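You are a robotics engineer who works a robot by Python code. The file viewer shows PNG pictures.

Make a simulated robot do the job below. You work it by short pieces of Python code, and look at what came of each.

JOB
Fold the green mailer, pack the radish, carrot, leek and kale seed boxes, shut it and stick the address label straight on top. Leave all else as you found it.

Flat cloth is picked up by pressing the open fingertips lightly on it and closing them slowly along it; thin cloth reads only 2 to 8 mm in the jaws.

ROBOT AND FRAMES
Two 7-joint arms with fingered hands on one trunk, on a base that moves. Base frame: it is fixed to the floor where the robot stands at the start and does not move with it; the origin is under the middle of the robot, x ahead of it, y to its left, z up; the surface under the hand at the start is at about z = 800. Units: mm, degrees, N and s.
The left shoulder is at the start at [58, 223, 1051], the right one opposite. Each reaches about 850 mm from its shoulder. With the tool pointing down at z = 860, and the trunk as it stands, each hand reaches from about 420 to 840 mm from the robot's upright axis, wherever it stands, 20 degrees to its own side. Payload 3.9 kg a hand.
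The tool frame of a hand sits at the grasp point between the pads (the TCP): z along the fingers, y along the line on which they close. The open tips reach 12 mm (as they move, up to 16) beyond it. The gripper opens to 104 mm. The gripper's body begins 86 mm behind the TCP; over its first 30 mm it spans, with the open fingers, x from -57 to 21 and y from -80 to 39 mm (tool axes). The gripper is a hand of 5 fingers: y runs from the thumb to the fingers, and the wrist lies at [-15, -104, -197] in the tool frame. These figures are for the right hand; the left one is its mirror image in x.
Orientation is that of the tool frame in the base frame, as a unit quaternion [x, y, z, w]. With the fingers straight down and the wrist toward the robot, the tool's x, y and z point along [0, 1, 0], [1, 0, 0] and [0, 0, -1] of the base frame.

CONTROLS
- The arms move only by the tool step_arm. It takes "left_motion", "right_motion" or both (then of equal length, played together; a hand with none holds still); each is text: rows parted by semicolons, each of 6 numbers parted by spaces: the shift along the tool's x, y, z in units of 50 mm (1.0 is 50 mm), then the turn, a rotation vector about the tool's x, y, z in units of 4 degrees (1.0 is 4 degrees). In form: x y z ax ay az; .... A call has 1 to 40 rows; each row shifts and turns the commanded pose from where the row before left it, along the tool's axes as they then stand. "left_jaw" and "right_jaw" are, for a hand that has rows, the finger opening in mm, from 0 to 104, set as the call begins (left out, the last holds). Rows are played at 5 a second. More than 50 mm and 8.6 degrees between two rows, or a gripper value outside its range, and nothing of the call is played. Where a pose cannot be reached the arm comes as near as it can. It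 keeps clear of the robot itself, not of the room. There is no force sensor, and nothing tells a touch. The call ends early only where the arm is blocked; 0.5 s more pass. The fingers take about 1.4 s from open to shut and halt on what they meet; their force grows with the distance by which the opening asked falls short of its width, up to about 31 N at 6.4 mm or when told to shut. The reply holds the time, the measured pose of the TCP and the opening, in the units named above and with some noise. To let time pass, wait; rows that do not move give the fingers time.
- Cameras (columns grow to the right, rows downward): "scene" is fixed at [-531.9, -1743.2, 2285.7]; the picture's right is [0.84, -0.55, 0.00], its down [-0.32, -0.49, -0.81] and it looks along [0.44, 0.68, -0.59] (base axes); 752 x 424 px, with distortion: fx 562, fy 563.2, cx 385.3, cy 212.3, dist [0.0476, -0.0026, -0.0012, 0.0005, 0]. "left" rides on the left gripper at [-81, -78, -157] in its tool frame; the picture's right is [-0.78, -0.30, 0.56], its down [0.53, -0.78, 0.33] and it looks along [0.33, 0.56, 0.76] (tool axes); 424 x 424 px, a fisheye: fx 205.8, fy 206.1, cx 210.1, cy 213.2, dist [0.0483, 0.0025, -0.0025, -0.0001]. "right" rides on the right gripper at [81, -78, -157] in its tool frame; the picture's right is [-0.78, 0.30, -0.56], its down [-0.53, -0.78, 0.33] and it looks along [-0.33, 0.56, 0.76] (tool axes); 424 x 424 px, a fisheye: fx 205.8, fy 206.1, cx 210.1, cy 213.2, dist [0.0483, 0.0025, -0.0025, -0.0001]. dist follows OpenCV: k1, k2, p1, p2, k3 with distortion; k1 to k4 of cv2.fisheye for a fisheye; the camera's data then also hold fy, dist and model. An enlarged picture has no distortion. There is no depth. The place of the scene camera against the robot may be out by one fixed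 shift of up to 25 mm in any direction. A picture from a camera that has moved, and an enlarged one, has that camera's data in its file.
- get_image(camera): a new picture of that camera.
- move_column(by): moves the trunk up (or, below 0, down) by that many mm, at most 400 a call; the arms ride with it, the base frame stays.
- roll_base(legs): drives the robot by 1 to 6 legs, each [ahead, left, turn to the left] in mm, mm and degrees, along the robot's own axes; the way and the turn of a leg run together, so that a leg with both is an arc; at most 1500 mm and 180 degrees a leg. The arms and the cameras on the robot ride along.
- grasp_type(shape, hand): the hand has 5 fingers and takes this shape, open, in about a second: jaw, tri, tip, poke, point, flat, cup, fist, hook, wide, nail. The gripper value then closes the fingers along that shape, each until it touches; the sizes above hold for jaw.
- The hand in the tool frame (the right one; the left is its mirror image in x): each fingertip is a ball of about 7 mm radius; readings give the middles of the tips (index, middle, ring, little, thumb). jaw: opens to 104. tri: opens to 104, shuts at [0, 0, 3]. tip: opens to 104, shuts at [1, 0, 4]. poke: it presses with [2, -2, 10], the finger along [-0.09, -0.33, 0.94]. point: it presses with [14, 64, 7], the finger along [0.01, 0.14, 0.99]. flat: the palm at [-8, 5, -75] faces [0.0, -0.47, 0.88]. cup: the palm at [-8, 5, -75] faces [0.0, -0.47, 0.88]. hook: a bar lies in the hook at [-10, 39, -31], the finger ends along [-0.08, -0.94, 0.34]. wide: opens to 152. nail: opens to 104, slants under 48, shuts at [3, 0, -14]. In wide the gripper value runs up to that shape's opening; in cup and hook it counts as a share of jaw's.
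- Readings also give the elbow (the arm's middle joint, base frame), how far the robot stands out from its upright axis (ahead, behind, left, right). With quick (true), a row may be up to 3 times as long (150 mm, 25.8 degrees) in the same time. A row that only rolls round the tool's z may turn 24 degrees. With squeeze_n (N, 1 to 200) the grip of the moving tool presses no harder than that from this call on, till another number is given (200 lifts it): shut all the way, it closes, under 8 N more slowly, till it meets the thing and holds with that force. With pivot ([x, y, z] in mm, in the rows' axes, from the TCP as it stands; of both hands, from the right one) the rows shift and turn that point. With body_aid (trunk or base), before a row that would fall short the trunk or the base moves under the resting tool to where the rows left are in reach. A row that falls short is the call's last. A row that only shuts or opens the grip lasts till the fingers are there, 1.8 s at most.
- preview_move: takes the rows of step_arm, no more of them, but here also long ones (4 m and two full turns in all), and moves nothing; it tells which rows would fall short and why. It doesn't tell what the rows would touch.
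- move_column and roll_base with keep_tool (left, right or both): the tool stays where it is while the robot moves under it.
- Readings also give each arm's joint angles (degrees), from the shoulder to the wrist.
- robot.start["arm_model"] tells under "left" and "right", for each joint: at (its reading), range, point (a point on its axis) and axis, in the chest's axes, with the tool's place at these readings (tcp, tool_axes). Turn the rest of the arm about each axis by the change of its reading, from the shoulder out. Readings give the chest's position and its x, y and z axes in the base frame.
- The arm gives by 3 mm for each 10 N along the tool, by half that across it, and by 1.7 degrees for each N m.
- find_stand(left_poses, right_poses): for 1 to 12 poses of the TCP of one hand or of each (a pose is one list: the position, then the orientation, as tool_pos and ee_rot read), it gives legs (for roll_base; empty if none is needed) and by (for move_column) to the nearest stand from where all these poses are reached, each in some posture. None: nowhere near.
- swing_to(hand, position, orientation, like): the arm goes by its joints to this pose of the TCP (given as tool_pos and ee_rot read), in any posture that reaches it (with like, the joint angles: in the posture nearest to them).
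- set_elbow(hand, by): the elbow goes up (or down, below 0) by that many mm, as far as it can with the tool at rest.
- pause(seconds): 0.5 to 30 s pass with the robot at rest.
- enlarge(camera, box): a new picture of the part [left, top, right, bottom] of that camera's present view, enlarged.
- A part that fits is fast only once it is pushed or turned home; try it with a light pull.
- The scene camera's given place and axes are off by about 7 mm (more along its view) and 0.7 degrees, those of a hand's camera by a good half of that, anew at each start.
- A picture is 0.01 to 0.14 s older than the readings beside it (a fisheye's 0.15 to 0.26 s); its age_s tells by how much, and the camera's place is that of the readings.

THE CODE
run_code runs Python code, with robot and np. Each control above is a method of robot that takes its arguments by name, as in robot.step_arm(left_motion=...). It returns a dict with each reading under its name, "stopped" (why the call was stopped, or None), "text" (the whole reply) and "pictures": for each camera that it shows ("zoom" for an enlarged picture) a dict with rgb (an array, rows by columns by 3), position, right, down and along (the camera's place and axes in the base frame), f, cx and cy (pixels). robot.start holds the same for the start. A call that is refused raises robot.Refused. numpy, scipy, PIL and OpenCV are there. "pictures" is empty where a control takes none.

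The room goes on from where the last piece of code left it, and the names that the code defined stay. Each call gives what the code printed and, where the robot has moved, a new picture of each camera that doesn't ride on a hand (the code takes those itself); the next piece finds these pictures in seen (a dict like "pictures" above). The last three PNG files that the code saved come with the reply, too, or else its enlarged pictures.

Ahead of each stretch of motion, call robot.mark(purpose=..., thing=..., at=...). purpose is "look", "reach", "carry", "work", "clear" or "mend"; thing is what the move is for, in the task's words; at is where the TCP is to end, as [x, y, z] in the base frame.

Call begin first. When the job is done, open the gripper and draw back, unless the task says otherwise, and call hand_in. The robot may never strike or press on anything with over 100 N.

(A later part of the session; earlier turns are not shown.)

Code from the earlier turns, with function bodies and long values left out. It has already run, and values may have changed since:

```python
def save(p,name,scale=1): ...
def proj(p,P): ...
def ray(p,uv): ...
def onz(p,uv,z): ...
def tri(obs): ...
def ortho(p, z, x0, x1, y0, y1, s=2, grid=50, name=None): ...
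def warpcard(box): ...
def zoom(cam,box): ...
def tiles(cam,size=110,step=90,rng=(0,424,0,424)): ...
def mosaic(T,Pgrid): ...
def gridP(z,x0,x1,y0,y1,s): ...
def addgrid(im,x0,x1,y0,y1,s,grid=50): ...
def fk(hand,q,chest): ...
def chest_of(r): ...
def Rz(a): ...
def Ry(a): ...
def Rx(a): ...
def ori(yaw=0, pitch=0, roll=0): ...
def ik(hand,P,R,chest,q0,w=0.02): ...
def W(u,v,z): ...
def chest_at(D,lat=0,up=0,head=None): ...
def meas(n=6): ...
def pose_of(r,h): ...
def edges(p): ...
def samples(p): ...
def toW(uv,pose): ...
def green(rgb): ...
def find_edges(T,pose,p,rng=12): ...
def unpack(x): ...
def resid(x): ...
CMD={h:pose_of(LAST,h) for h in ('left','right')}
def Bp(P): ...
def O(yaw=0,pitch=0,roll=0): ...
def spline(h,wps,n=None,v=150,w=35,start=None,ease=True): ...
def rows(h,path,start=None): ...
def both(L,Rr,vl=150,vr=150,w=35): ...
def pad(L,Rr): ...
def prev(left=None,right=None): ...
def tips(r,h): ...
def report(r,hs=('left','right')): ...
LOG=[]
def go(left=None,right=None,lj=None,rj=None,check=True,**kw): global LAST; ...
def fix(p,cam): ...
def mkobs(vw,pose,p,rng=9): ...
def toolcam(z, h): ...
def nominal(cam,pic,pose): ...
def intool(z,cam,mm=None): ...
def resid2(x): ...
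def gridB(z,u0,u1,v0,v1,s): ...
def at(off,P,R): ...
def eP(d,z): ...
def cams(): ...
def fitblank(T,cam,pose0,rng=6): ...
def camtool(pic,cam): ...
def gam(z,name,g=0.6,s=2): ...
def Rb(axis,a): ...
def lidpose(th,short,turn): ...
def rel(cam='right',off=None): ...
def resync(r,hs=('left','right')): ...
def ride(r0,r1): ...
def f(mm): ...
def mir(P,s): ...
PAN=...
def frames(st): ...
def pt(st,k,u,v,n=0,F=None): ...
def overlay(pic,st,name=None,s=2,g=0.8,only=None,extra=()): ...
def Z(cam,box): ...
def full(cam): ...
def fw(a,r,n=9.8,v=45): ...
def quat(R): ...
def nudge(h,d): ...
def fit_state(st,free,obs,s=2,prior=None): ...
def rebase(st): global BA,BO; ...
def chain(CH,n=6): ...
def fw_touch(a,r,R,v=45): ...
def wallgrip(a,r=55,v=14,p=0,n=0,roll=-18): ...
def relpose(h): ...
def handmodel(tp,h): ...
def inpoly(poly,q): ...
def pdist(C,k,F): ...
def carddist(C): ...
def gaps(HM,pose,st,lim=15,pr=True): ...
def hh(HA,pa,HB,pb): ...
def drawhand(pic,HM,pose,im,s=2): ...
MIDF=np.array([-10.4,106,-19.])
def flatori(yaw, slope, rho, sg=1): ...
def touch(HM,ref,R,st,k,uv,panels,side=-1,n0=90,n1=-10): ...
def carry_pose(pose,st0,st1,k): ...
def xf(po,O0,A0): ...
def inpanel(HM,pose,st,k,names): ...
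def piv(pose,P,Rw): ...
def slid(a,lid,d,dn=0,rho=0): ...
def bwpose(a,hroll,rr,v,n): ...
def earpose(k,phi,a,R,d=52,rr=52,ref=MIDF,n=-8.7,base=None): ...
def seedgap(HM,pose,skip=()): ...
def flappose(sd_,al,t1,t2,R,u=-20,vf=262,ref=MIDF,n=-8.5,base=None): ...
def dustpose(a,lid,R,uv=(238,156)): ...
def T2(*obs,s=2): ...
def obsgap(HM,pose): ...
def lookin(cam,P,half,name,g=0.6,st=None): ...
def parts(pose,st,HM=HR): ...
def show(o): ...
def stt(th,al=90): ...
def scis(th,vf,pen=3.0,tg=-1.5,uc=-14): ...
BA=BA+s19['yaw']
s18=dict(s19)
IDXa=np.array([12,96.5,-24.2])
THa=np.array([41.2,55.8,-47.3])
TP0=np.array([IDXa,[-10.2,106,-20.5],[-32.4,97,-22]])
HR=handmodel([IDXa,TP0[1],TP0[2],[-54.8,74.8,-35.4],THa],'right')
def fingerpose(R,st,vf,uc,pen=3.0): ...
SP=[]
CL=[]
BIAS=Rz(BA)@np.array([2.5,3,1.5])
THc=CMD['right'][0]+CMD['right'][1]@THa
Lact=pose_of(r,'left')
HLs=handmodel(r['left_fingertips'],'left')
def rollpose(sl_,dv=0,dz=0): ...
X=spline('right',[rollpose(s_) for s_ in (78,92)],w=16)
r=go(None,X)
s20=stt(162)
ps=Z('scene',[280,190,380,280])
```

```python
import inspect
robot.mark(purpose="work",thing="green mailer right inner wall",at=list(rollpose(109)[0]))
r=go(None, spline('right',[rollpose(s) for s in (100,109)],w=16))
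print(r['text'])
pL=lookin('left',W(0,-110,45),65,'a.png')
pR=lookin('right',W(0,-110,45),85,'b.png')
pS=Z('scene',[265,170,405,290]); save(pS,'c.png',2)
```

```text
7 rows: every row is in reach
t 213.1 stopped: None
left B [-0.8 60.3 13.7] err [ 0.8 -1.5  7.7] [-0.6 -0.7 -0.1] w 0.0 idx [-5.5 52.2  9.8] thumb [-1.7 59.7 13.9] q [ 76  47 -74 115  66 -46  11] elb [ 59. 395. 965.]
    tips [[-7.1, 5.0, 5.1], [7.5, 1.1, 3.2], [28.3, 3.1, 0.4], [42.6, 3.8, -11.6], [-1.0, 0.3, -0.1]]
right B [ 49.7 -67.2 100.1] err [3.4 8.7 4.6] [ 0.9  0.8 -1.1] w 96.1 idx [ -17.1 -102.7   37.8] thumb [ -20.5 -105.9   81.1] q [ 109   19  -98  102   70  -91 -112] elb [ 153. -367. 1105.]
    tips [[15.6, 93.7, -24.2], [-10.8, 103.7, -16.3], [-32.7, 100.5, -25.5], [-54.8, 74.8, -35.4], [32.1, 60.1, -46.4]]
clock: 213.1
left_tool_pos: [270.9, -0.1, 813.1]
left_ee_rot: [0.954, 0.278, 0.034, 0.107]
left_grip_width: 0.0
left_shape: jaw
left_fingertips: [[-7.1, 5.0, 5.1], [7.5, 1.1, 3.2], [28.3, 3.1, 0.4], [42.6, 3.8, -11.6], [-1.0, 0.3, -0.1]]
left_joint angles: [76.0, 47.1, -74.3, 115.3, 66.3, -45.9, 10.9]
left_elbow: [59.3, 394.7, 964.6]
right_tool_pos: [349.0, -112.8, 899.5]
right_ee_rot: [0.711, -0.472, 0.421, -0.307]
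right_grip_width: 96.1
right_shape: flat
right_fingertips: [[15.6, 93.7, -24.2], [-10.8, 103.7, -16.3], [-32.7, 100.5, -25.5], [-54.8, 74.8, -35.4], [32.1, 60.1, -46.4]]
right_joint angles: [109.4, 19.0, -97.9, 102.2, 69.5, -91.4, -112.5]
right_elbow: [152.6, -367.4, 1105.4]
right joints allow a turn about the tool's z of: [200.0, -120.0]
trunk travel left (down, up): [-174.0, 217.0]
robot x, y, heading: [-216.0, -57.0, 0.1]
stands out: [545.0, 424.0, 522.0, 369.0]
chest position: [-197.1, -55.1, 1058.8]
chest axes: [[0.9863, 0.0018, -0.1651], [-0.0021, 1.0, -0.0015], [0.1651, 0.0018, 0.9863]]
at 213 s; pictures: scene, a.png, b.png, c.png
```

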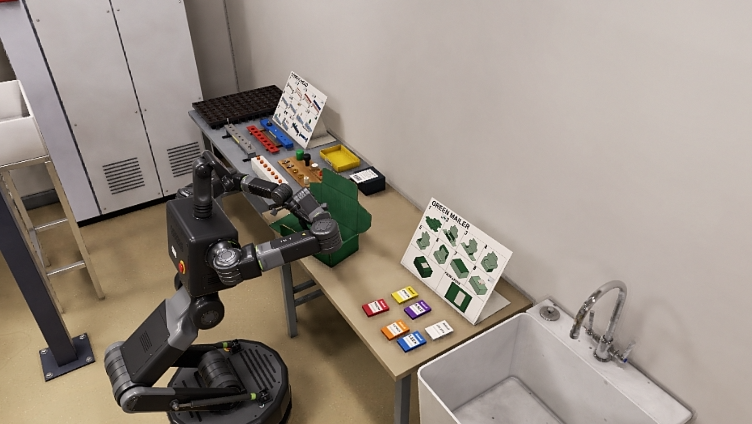

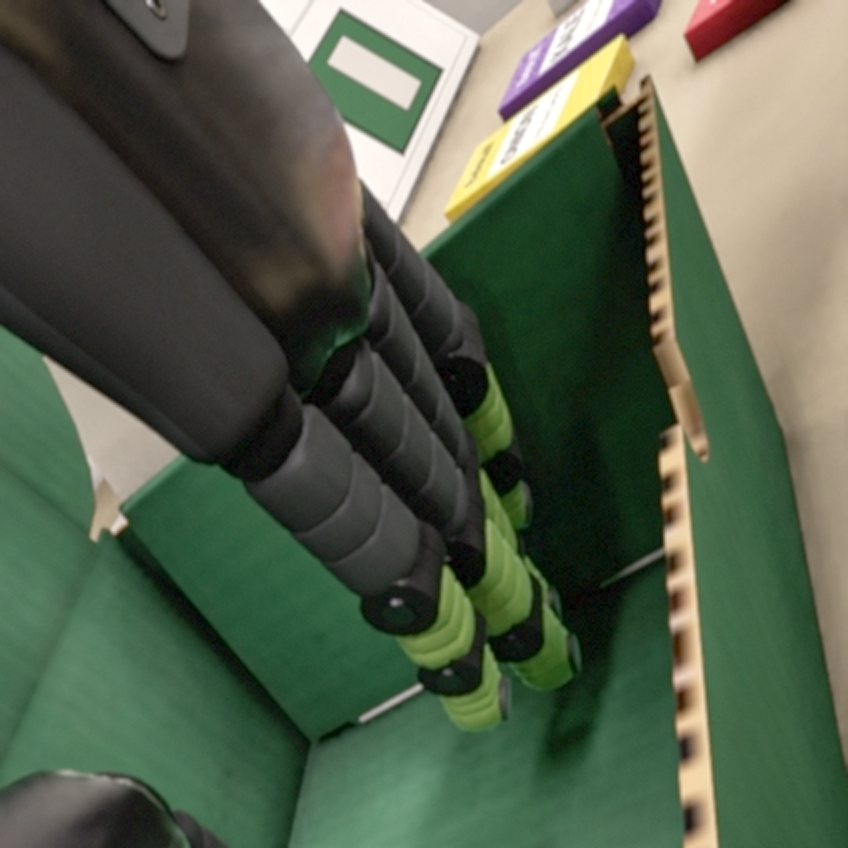

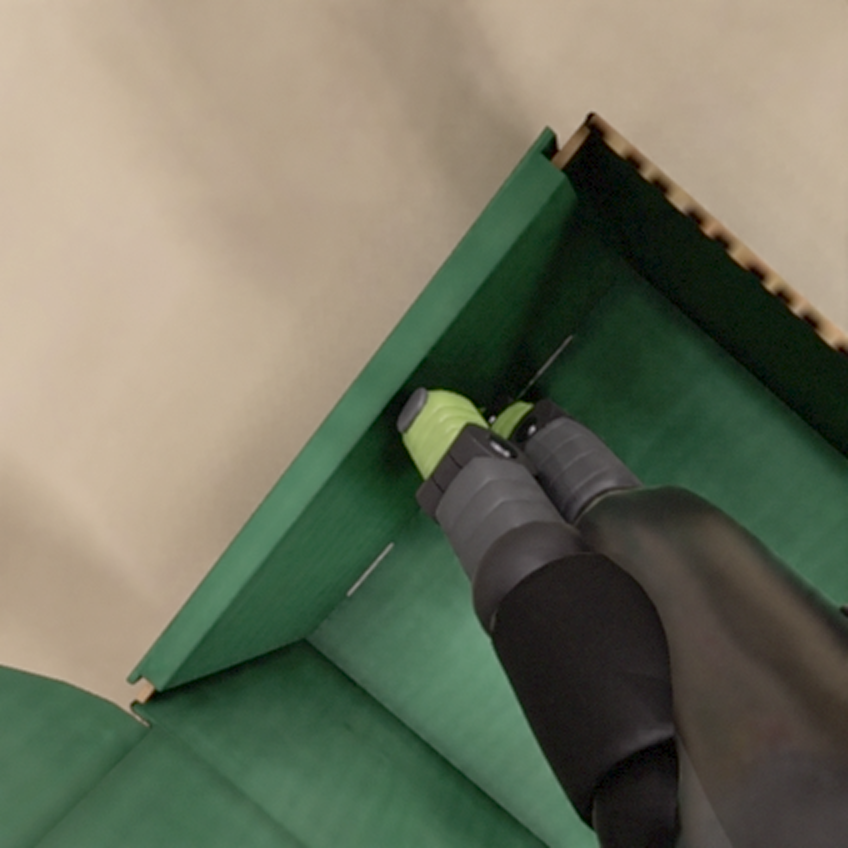

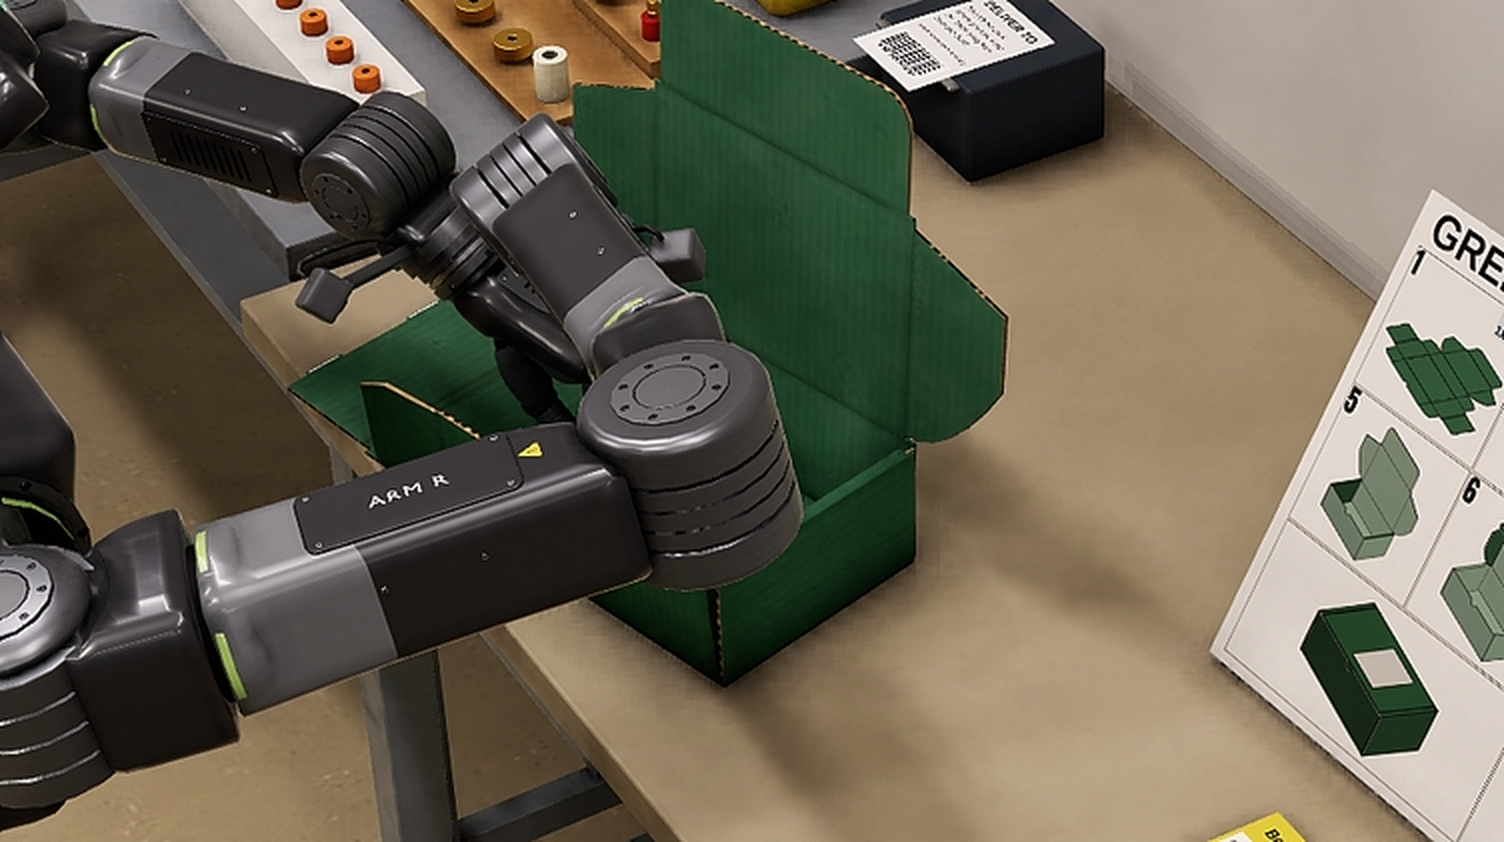

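```python
p1=lookin('left',W(40,-111,3),22,'a.png')
p2=lookin('right',W(-40,-111,3),25,'b.png')
p3=lookin('right',W(40,-111,3),25,'c.png')
print(r['text'][:0]); print([k for k in r.keys()])
```

```text
['stopped', 'text', 'clock', 'left_tool_pos', 'left_ee_rot', 'left_grip_width', 'left_shape', 'left_fingertips', 'left_joint angles', 'left_elbow', 'right_tool_pos', 'right_ee_rot', 'right_grip_width', 'right_shape', 'right_fingertips', 'right_joint angles', 'right_elbow', "right joints allow a turn about the tool's z of", 'trunk travel left (down, up)', 'robot x, y, heading', 'stands out', 'chest position', 'chest axes', 'pictures']
at 213 s; pictures: a.png, b.png, c.png
```

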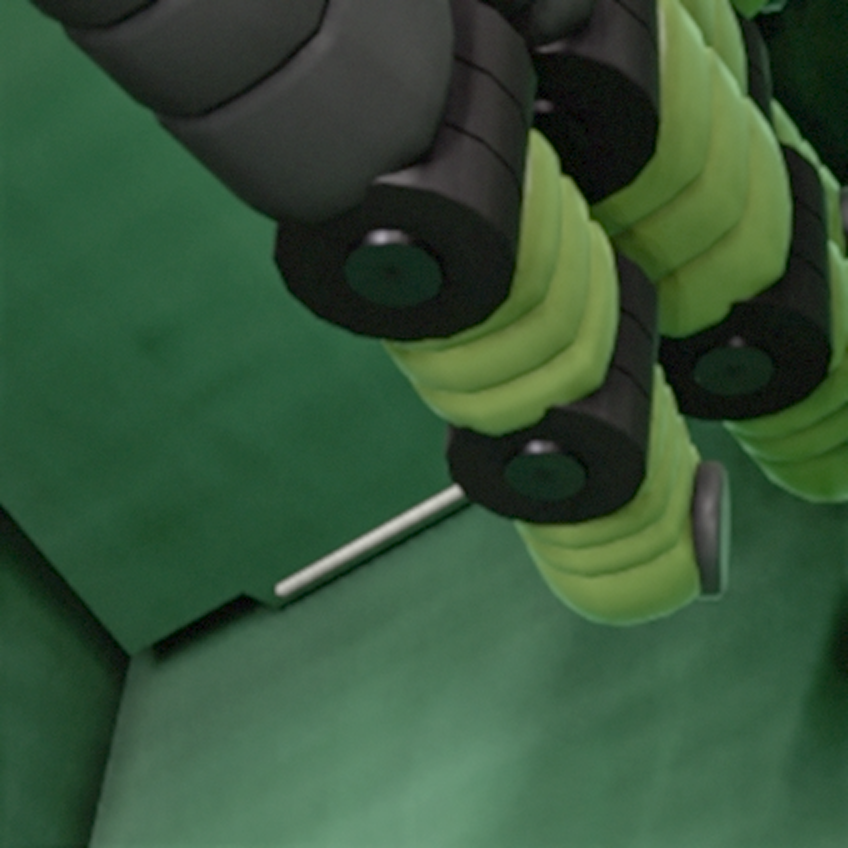

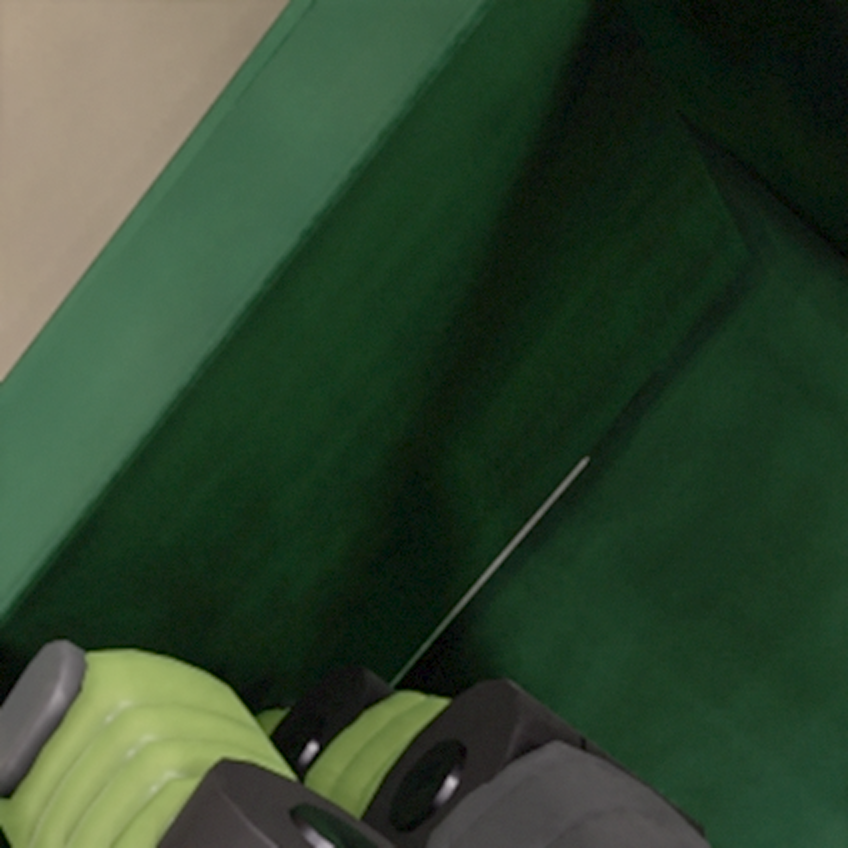

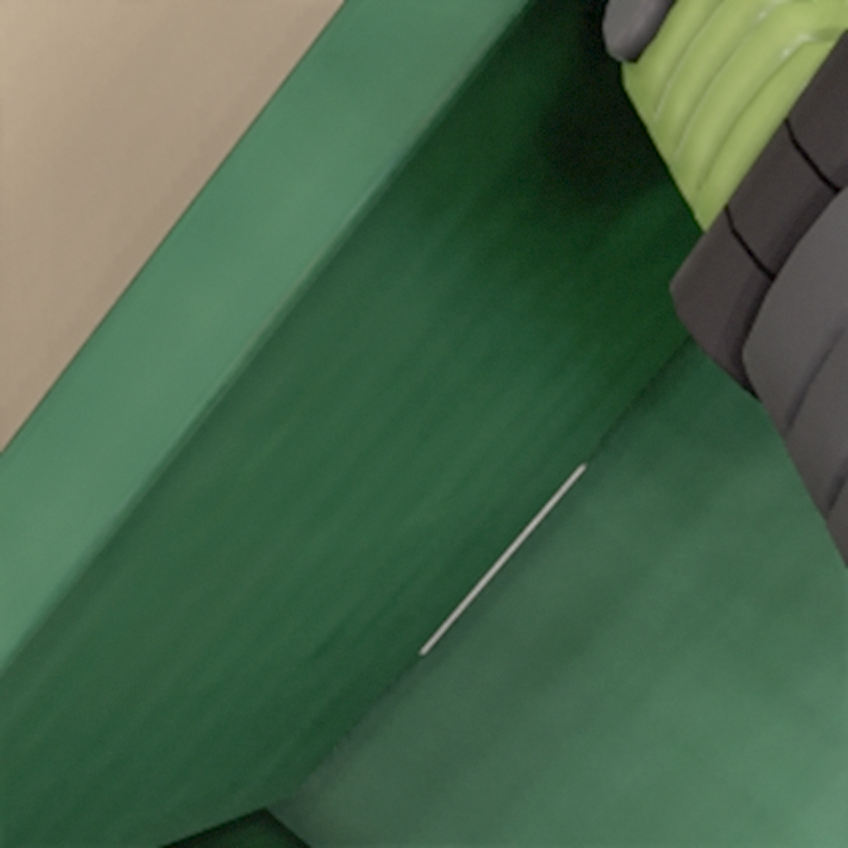

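```python
print(PAN['inR'],PAN['topR'],PAN['outR'],PAN['front'],PAN['back'],PAN['base'])
# tab ends by both cameras
print('back tab, back end',Bp(T2((p1,(279,592)),(p3,(422,652)))))
for nm,pp,px in (('bb',p3,(422,652)),('bf',p3,(584,466)),('ff',p2,(587,459)),('L bb',p1,(279,592))):
    print(nm,Bp(onz(pp,(np.array(px)+.5)/2-.5,803.2)).round(1))
overlay(pR,stt(176),'a.png',g=.6); overlay(pL,stt(176),'b.png',g=.6)
```

```text
('topR', ((0, -207), (-1, 0)), [(-74, -207), (-71, -285.2), (-54, -285.2), (-52, -288.5), (-29, -288.5), (-27, -285.2), (27, -285.2), (29, -288.5), (52, -288.5), (54, -285.2), (71, -285.2), (74, -207)]) ('outR', ((0, -199.7), (-1, 0)), [(-74, -199.7), (-74, -207), (74, -207), (74, -199.7)]) ('base', ((0, -118.7), (-1, 0)), [(-78, -118.7), (-78, -199.7), (78, -199.7), (78, -118.7)]) ('base', ((-77, 0), (0, 1)), [(-77, -115.6), (-158, -115.6), (-158, -11), (-147, 0), (-158, 11), (-158, 115.6), (-77, 115.6)]) ('base', ((77, 0), (0, -1)), [(77, -115.6), (158, -115.6), (158, 115.6), (77, 115.6)]) (None, None, [(-77, -118.7), (77, -118.7), (77, 118.7), (-77, 118.7)])
Traceback (most recent call last):
  File "code135", line 3, in <module>
    print('back tab, back end',Bp(T2((p1,(279,592)),(p3,(422,652)))))
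                               ~~^^^^^^^^^^^^^^^^^^^^^^^^^^^^^^^^^^^
  File "code12", line 5, in Bp
    def Bp(P): return Rz(BA).T@(np.asarray(P,float)-BO)
                                ~~~~~~~~~~^^^^^^^^^
ValueError: setting an array element with a sequence. The requested array has an inhomogeneous shape after 1 dimensions. The detected shape was (2,) + inhomogeneous part.
at 213 s; pictures: none, as the robot has not moved
```

```python
X=T2((p1,(279,592)),(p3,(422,652))); print(X)
for nm,pp,px in (('bb',p3,(422,652)),('bf',p3,(584,466)),('ff',p2,(587,459)),('L bb',p1,(279,592))):
    print(nm,Bp(np.ravel(onz(pp,(np.array(px)+.5)/2-.5,803.2))).round(1))
overlay(pR,stt(176),'a.png',g=.6); overlay(pL,stt(176),'b.png',g=.6)
```

```text
(array([ 361.79273295, -142.44189543,  804.00458933]), array([0.4, 0.4]))
bb [ 55.4 -99.1   3.8]
bf [ 32.1 -99.4   3.8]
ff [ -48.7 -100.8    3.8]
L bb [  56.9 -100.3    3.8]
at 213 s; pictures: a.png, b.png
```

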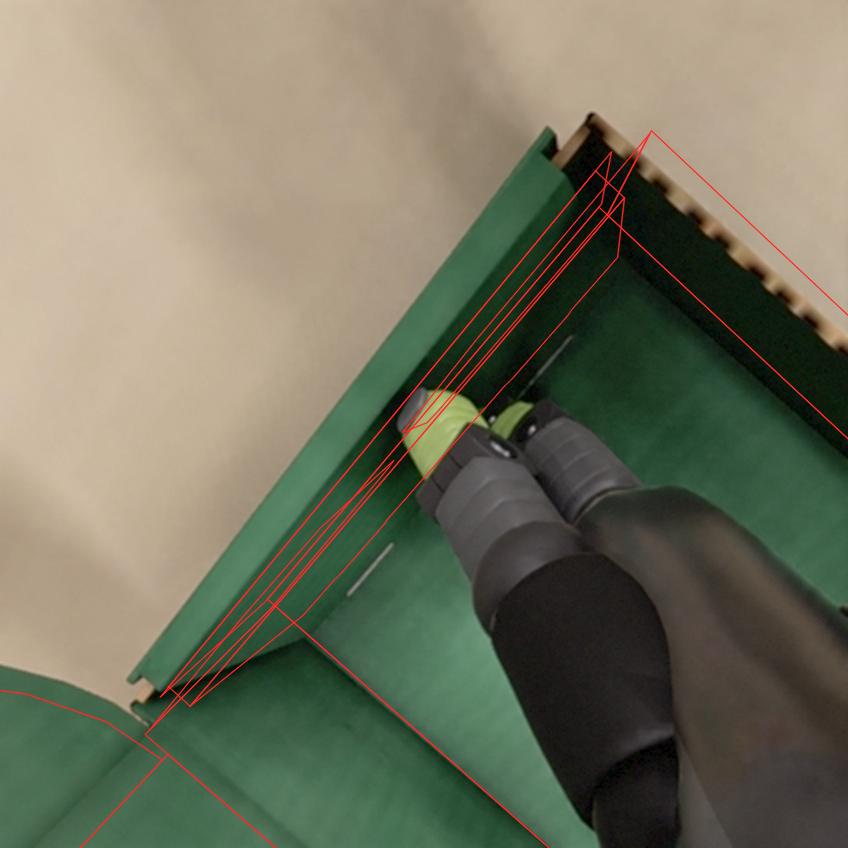

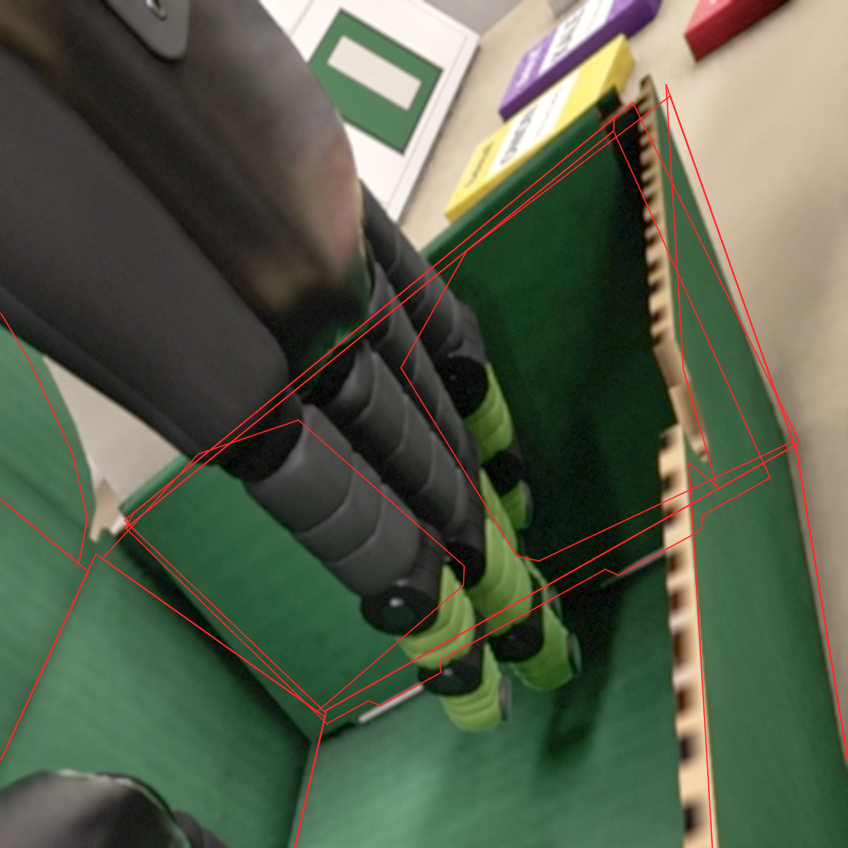

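```python
am=robot.start['arm_model']['right']; print([j['range'] for j in am['joints']] if 'joints' in am else am)
print([Bp(t).round(1) for t in tips(r,'right')])
for nm,a,b in (('outer top front',(548,128),(613,89)),('front wall top',(592,115),(647,77)),('inner top back',(160,688),(122,506)),('base back corner',(305,638),(312,741)),('inner top front',(570,178),(601,113))):
    X,e=T2((pR,a),(pL,b)); print(nm,Bp(X).round(1),e)
print(THa,IDXa,MIDF)
for sl in (109,115,120,125,130):
    R=flatori(90,sl,-90); p=at(IDXa,W(-17,-107,20),R)
    print(sl,[Bp(p[0]+R@np.array(t)).round(0) for t in ([15.6, 93.7, -24.2], [-10.8, 103.7, -16.3], [-32.7, 100.5, -25.5], [-54.8, 74.8, -35.4], THa)])
    prev(None,spline('right',[p],w=16,v=40))
```

```text
{'at': [96.06, 41.44, -52.48, 109.47, -115.88, 106.05, -125.62], 'range': [[-66.0, 170.0], [-23.0, 147.0], [-147.0, 147.0], [2.0, 144.0], [-164.0, 164.0], [-115.0, 115.0], [-172.0, 172.0]], 'point': [[37.8, -154.0, 0.3], [37.8, -223.5, 0.3], [111.0, -288.5, 8.2], [291.1, -428.4, 39.9], [325.8, -361.4, 103.6], [363.2, -200.8, 226.5], [403.2, -200.8, 188.8]], 'axis': [[0.0001, -1.0, -0.0004], [0.1077, 0.0004, -0.9942], [0.7453, -0.6619, 0.0804], [-0.4861, -0.4568, 0.745], [0.1819, 0.7809, 0.5976], [-0.5569, 0.5827, -0.5919], [0.7285, 0.0004, -0.685]], 'slides': [False, False, False, False, False, False, False], 'tcp': [499.5, -185.7, 49.8], 'tool_axes': [[-0.0001, 1.0, 0.0006], [0.9855, 0.0, 0.1696], [0.1696, 0.0006, -0.9855]]}
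[array([ -17.1, -102.7,   37.8]), array([-14.6, -81.5,  17.7]), array([-20.8, -58.4,  17.8]), array([-16.6, -29. ,  37. ]), array([ -20.5, -105.9,   81.1])]
outer top front [ -74.  -130.3   83.9] [0.3 0.3]
front wall top [ -80.7 -125.7   82.8] [0.5 0.5]
inner top back [  75.  -119.6   85.4] [0.6 0.6]
base back corner [  76.2 -100.5    5.6] [0.6 0.6]
inner top front [ -71.1 -121.5   84.1] [0.9 0.9]
[ 41.2  55.8 -47.3] [ 12.   96.5 -24.2] [-10.4 106.  -19. ]
109 [array([ -16., -110.,   24.]), array([-13., -89.,   3.]), array([-20., -66.,   3.]), array([-17., -36.,  21.]), array([ -18., -119.,   74.])]
2 rows: every row is in reach
115 [array([ -16., -109.,   24.]), array([-13., -91.,   1.]), array([-20., -68.,  -2.]), array([-17., -36.,  14.]), array([ -18., -114.,   75.])]
3 rows: every row is in reach
120 [array([ -16., -109.,   24.]), array([-13., -92.,  -0.]), array([-20., -70.,  -5.]), array([-17., -37.,   8.]), array([ -18., -109.,   75.])]
5 rows: every row is in reach
125 [array([ -16., -109.,   24.]), array([-13., -94.,  -1.]), array([-20., -72.,  -8.]), array([-17., -38.,   2.]), array([ -18., -104.,   75.])]
7 rows: every row is in reach
130 [array([ -16., -108.,   24.]), array([-13., -96.,  -2.]), array([-20., -75., -11.]), array([-17., -40.,  -4.]), array([-18., -99.,  75.])]
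8 rows: every row is in reach
at 213 s; pictures: scene
```

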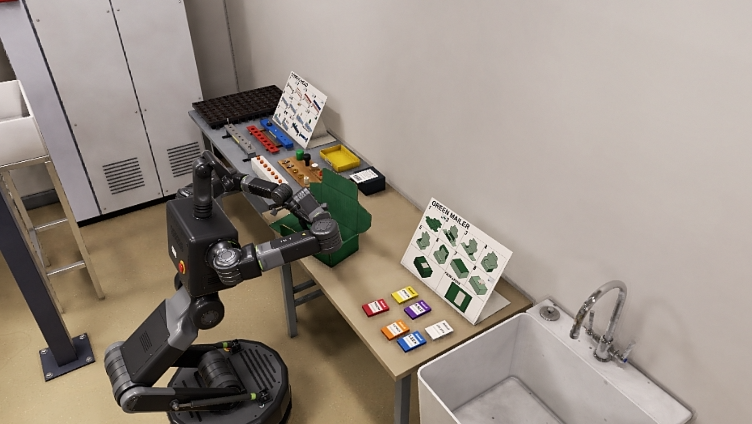

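```python
obs=[(pR,'outR',(-78,-199.7),(548,128),0),(pL,'outR',(-78,-199.7),(613,89),0),(pR,'front',(-158,-115.6),(592,115),0),(pL,'front',(-158,-115.6),(647,77),0),
(pR,'inR',(74,-207),(160,688),-1),(pL,'inR',(74,-207),(122,506),-1),(pR,'inR',(71,-285.2),(305,638),-1.3),(pL,'inR',(71,-285.2),(312,741),-1.3),
(pR,'outR',(78,-199.7),(128,680),0),(pL,'front',(-158,-11),(662,345),0),(pL,'front',(-158,11),(673,432),0),(pL,'front',(-147,0),(703,455),0),
(p3,'inR',(52,-287.5),(422,652),-1.3),(p3,'inR',(29,-287.5),(584,466),-1.3),(p2,'inR',(-52,-287.5),(587,459),-1.3),(p1,'inR',(52,-287.5),(279,592),-1.3),
(pS,'base',(-77,-118.7),(723,685),-1),(pS,'base',(77,-118.7),(915,563),-1),(pS,'outR',(78,-199.7),(916,450),-1)]
s21=fit_state(stt(170),['du','dv','yaw','front','outR','topR','inR'],obs)
overlay(pR,s21,'a.png',g=.6); overlay(pL,s21,'b.png',g=.6); overlay(pS,s21,'c.png',g=.7)
```

```text
{'du': 2.7, 'dv': -10.6, 'yaw': 0.5, 'front': 84.6, 'outR': 89.7, 'topR': 90.8, 'inR': 74.1} res [ 0.4 -0.5  0.7  1.4 -0.4 -1.8 -0.1  0.2 -1.6  0.6  1.4  2.5  1.1 -0.5
 -0.8 -1.5 -1.7 -0.3 -0.2 -0.8 -1.1 -1.1 -1.5 -0.7 -0.6  0.4 -0.6  0.6
  0.4  0.6 -0.2 -1.1 -1.5 -1.1 -1.6 -2.1 -1.9  0.2]
at 213 s; pictures: a.png, b.png, c.png
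```

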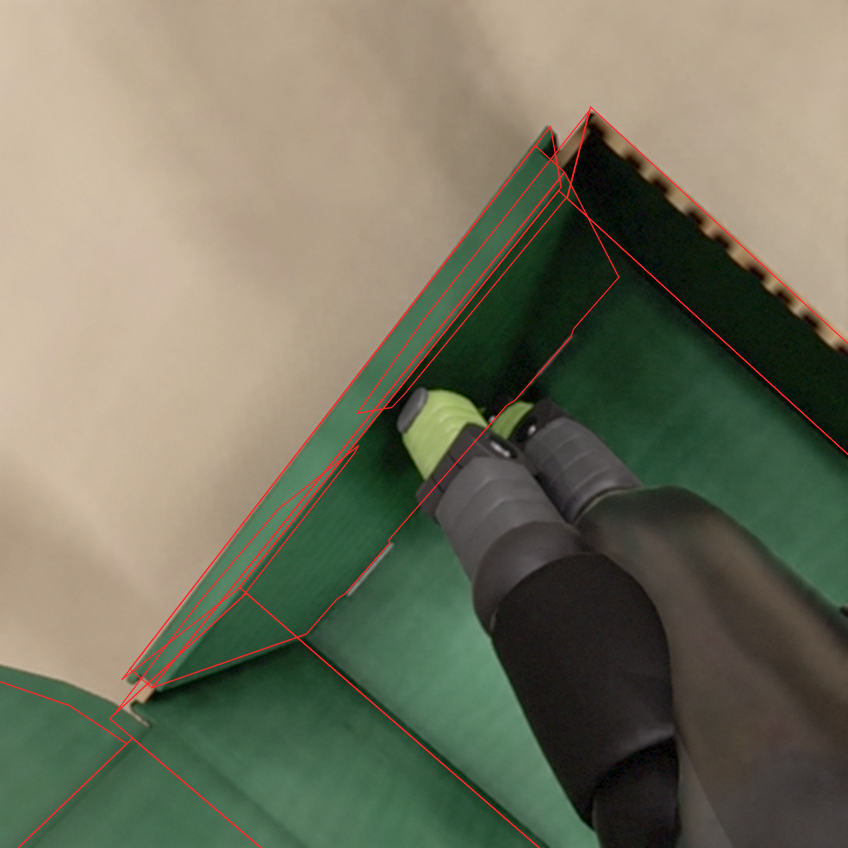

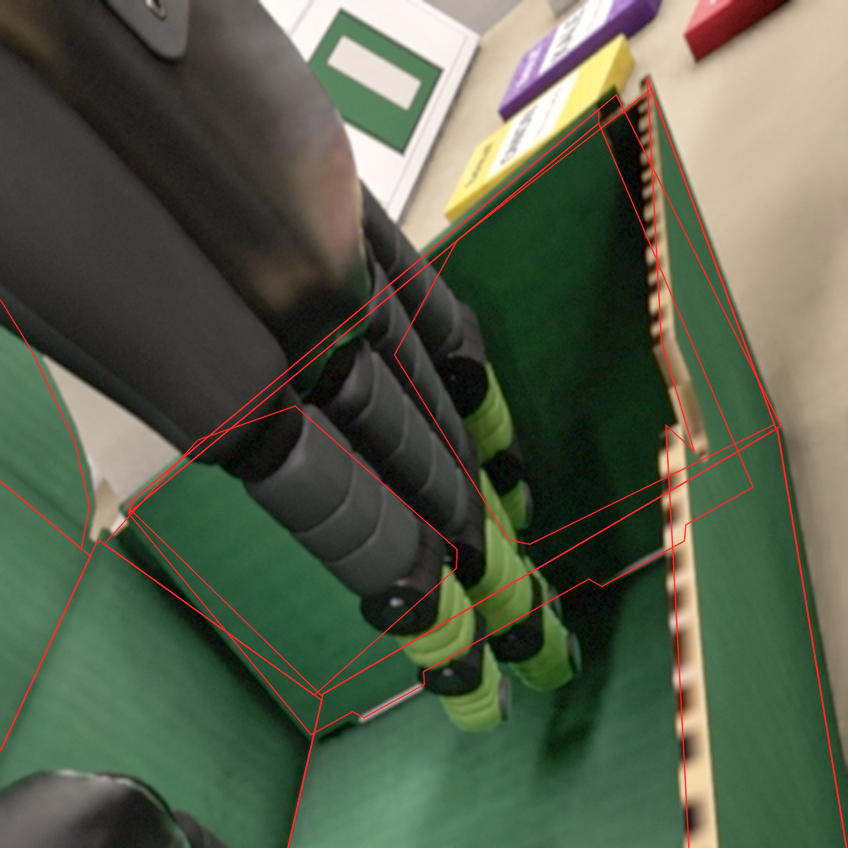

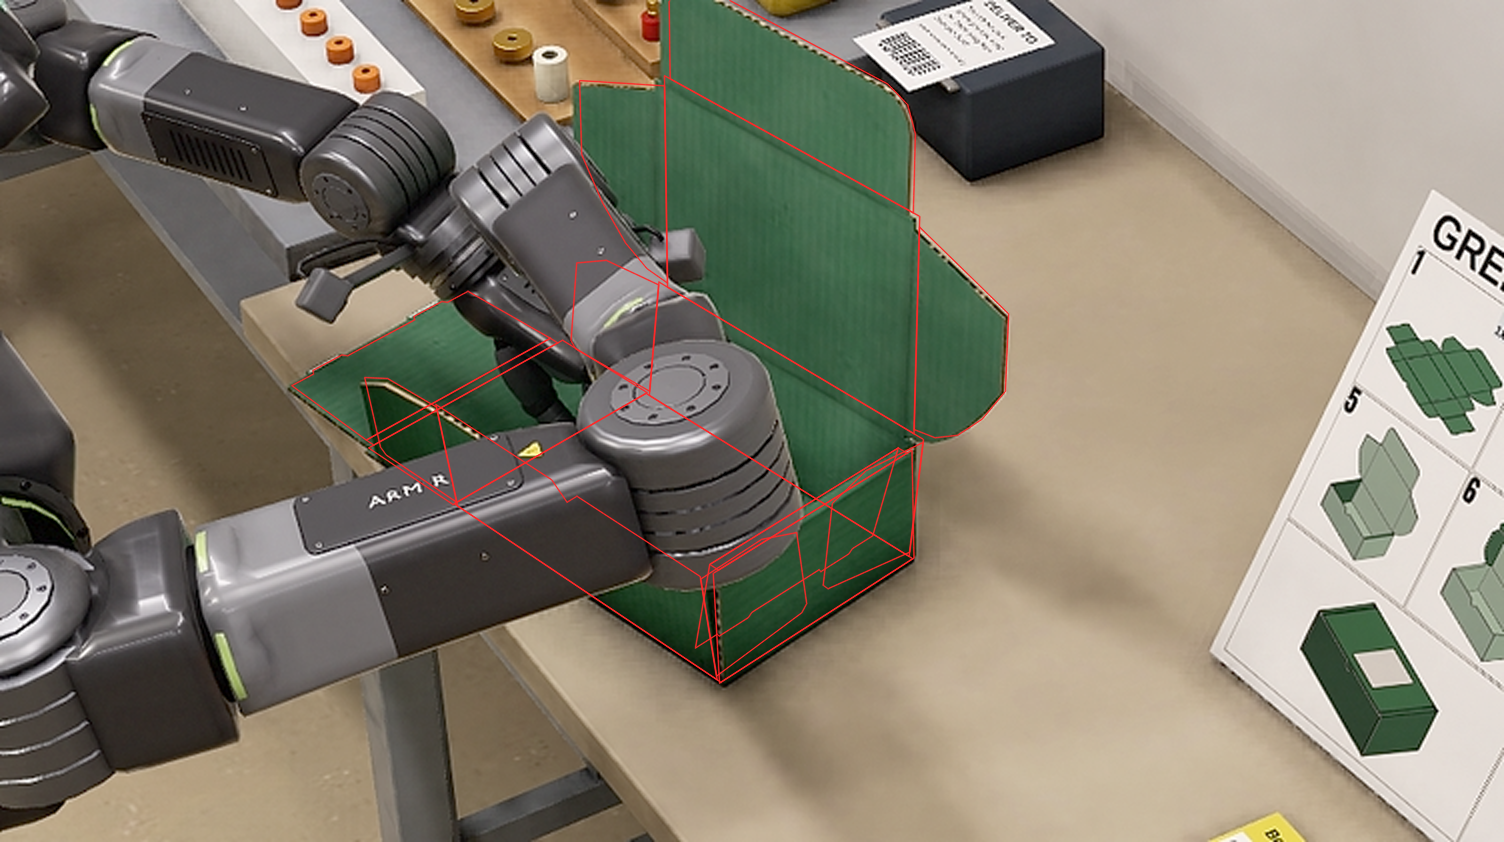

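```python
T=tips(r,'right')
overlay(pR,s21,'a.png',g=.6,only=['base'],extra=T); overlay(pL,s21,'b.png',g=.6,only=['base'],extra=T)
print(Bp(pR['position']),Bp(pL['position']))
for c,rr in LOG[-6:]:
    P,R=pose_of(rr,'right'); print(rr['clock'],Bp(P).round(1),(Rz(BA).T@(P-c['right'][0])).round(1),rr['right_fingertips'][0],rr['right_fingertips'][4],[Bp(t).round(1) for t in tips(rr,'right')[[0,4]]], 'L',Bp(pose_of(rr,'left')[0]).round(1))
pt_=lookin('right',T[4],35,'c.png')
print(Bp(THc))
```

```text
[ -54.18926687 -103.01784682  267.80908236] [-113.49973673  133.70500022  149.21326223]
197.9 [ -29.  -168.7  125.6] [4.1 2.8 1.4] [12.0, 96.5, -24.2] [41.2, 55.8, -47.3] [array([-29.5, -70.8, 104.1]), array([-61.7, -93.3, 142.9])] L [102.7 158.5 157.4]
200.3 [ -26.2 -152.   126. ] [3.9 5.2 2.6] [12.0, 96.5, -24.2] [41.2, 55.8, -47.3] [array([-26.9, -67.9,  71.5]), array([-57.5, -74.6, 116.9])] L [ 92.  158.1 157. ]
204.3 [ -26.4 -151.9  125.7] [3.7 5.3 2.3] [12.0, 96.5, -24.2] [41.2, 55.8, -47.3] [array([-26.7, -67.7,  71.2]), array([-57.3, -74.3, 116.7])] L [-0.7 63.2 14. ]
208.4 [  47.3 -100.8  131.3] [1.  3.5 6.6] [11.4, 94.9, -23.3] [40.1, 57.4, -47.2] [array([-18.6, -77.9,  61.8]), array([ -22.1, -123.3,   88.8])] L [-0.3 62.6 14.1]
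211.1 [ 48.8 -79.  113.7] [2.5 4.8 4.8] [8.9, 96.2, -25.6] [41.8, 56.1, -47.5] [array([-19.3, -89.8,  41.4]), array([ -19.7, -121.3,   88.1])] L [-2.7 61.8 13.5]
213.1 [ 49.7 -67.2 100.1] [3.4 8.7 4.6] [15.6, 93.7, -24.2] [32.1, 60.1, -46.4] [array([ -17.1, -102.7,   37.8]), array([ -20.5, -105.9,   81.1])] L [-0.8 60.3 13.7]
[ -21.70182762 -129.52973659   82.41446898]
at 213 s; pictures: a.png, b.png, c.png
```

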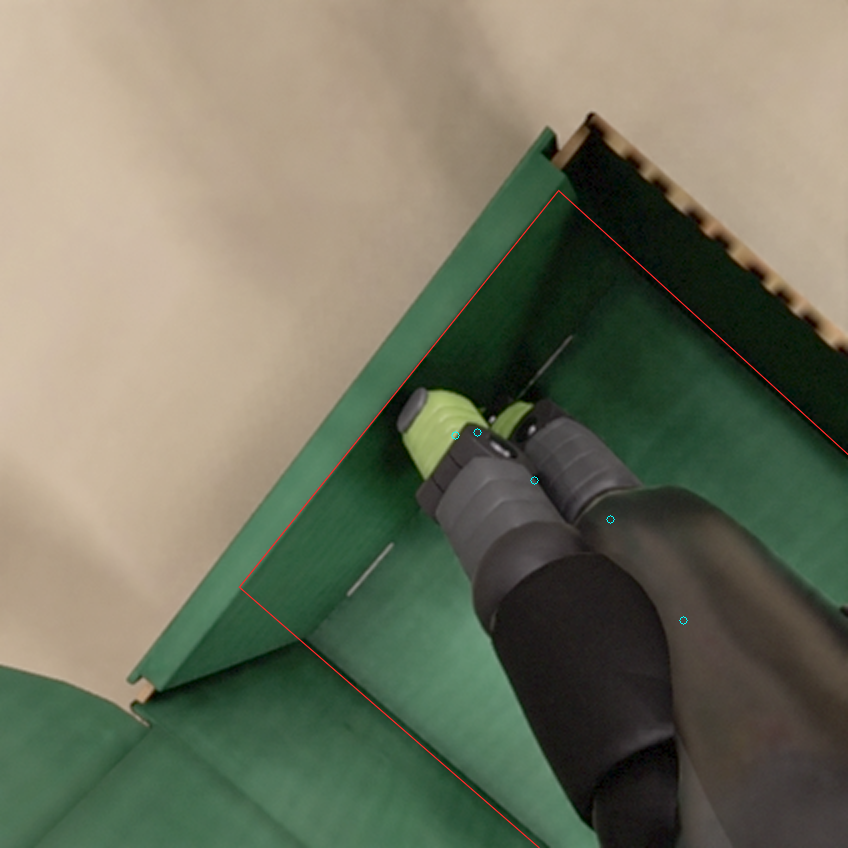

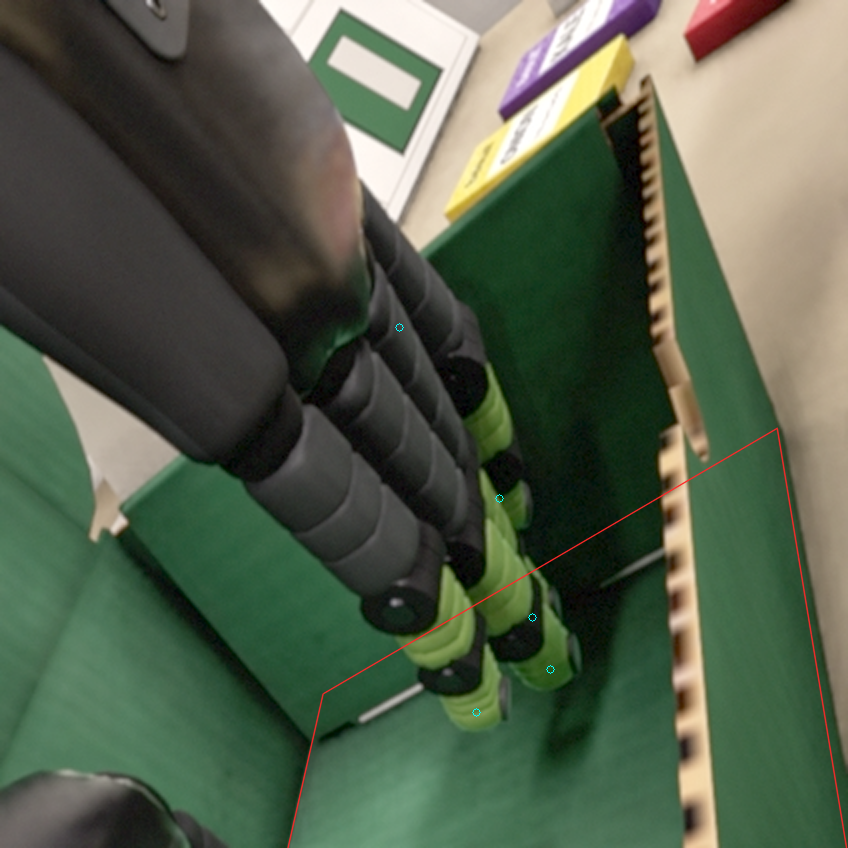

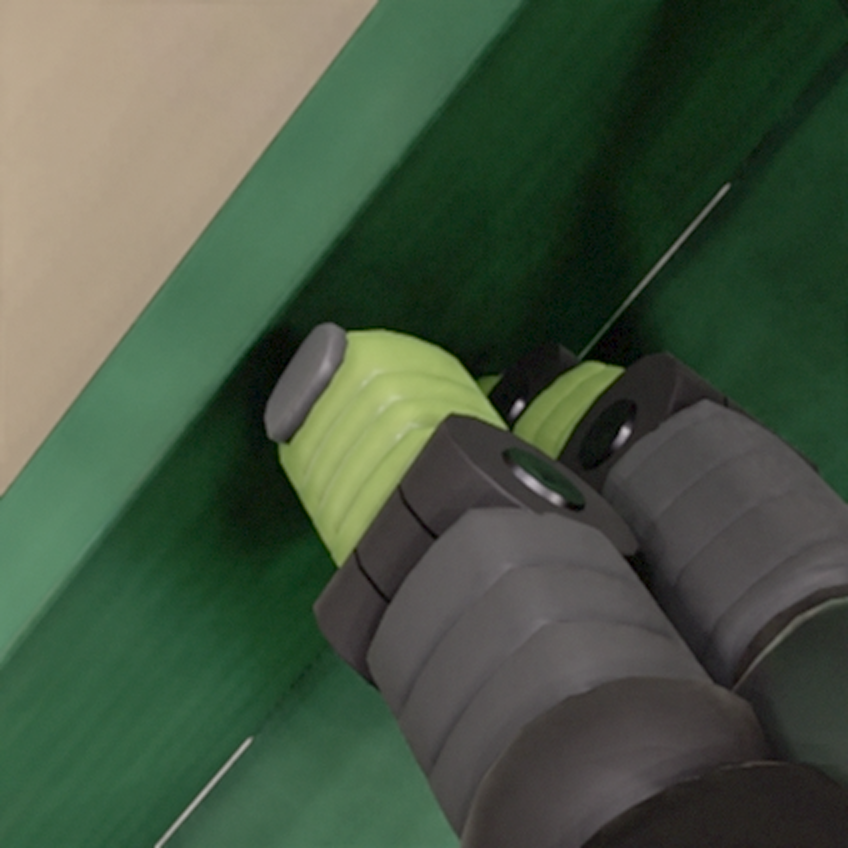

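```python
BO=W(s21['du'],s21['dv'],0);BA+=s21['yaw']; s21.update(du=0,dv=0,yaw=0); s18.update(du=0,dv=0,yaw=0); print(BO,BA)
print('cmd idx',Bp(CMD['right'][0]+CMD['right'][1]@IDXa),'thumb',Bp(CMD['right'][0]+CMD['right'][1]@THa))
def ip(sl,v,z,u=-22): return at(IDXa,W(u,v,z),flatori(90,sl,-90))
wps=[ip(118,-99,35),ip(125,-103,40),ip(125,-111,41)]
robot.mark(purpose="work",thing="green mailer right inner wall",at=list(wps[-1][0]))
r=go(None,spline('right',wps,w=14,v=14))
pL=lookin('left',W(0,-110,45),65,'a.png')
pR=lookin('right',W(0,-110,45),85,'b.png')
p1=lookin('left',W(40,-111,3),22,'c.png')
```

```text
[290.37098013 -68.29649363 799.4       ] 13.532886966467577
cmd idx [ -24.00571658 -100.50826232   29.67361745] thumb [ -25.30708866 -112.87625759   83.41446898]
12 rows: every row is in reach
t 216.0 stopped: None
left B [-2.7 71.3 13.7] err [ 1.1 -1.1  7.7] [-0.6 -0.7 -0.1] w 0.0 idx [-7.4 63.3  9.8] thumb [-3.5 70.7 13.9] q [ 76  47 -74 115  66 -46  11] elb [ 58. 396. 961.]
    tips [[-7.1, 5.0, 5.1], [7.5, 1.1, 3.2], [28.3, 3.1, 0.4], [42.6, 3.8, -11.6], [-1.0, 0.3, -0.1]]
right B [ 46.6 -50.5  98.2] err [1.8 8.4 3.7] [ 1.1  0.2 -0.9] w 96.1 idx [-23.6 -98.9  42.5] thumb [-22.  -98.5  97.1] q [ 111   10 -104   99   66 -100 -113] elb [ 164. -313. 1111.]
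    tips [[10.1, 97.8, -26.5], [-10.8, 103.7, -16.3], [-32.7, 100.5, -25.5], [-54.8, 74.8, -35.4], [40.2, 56.8, -46.5]]
at 216 s; pictures: scene, a.png, b.png, c.png
```

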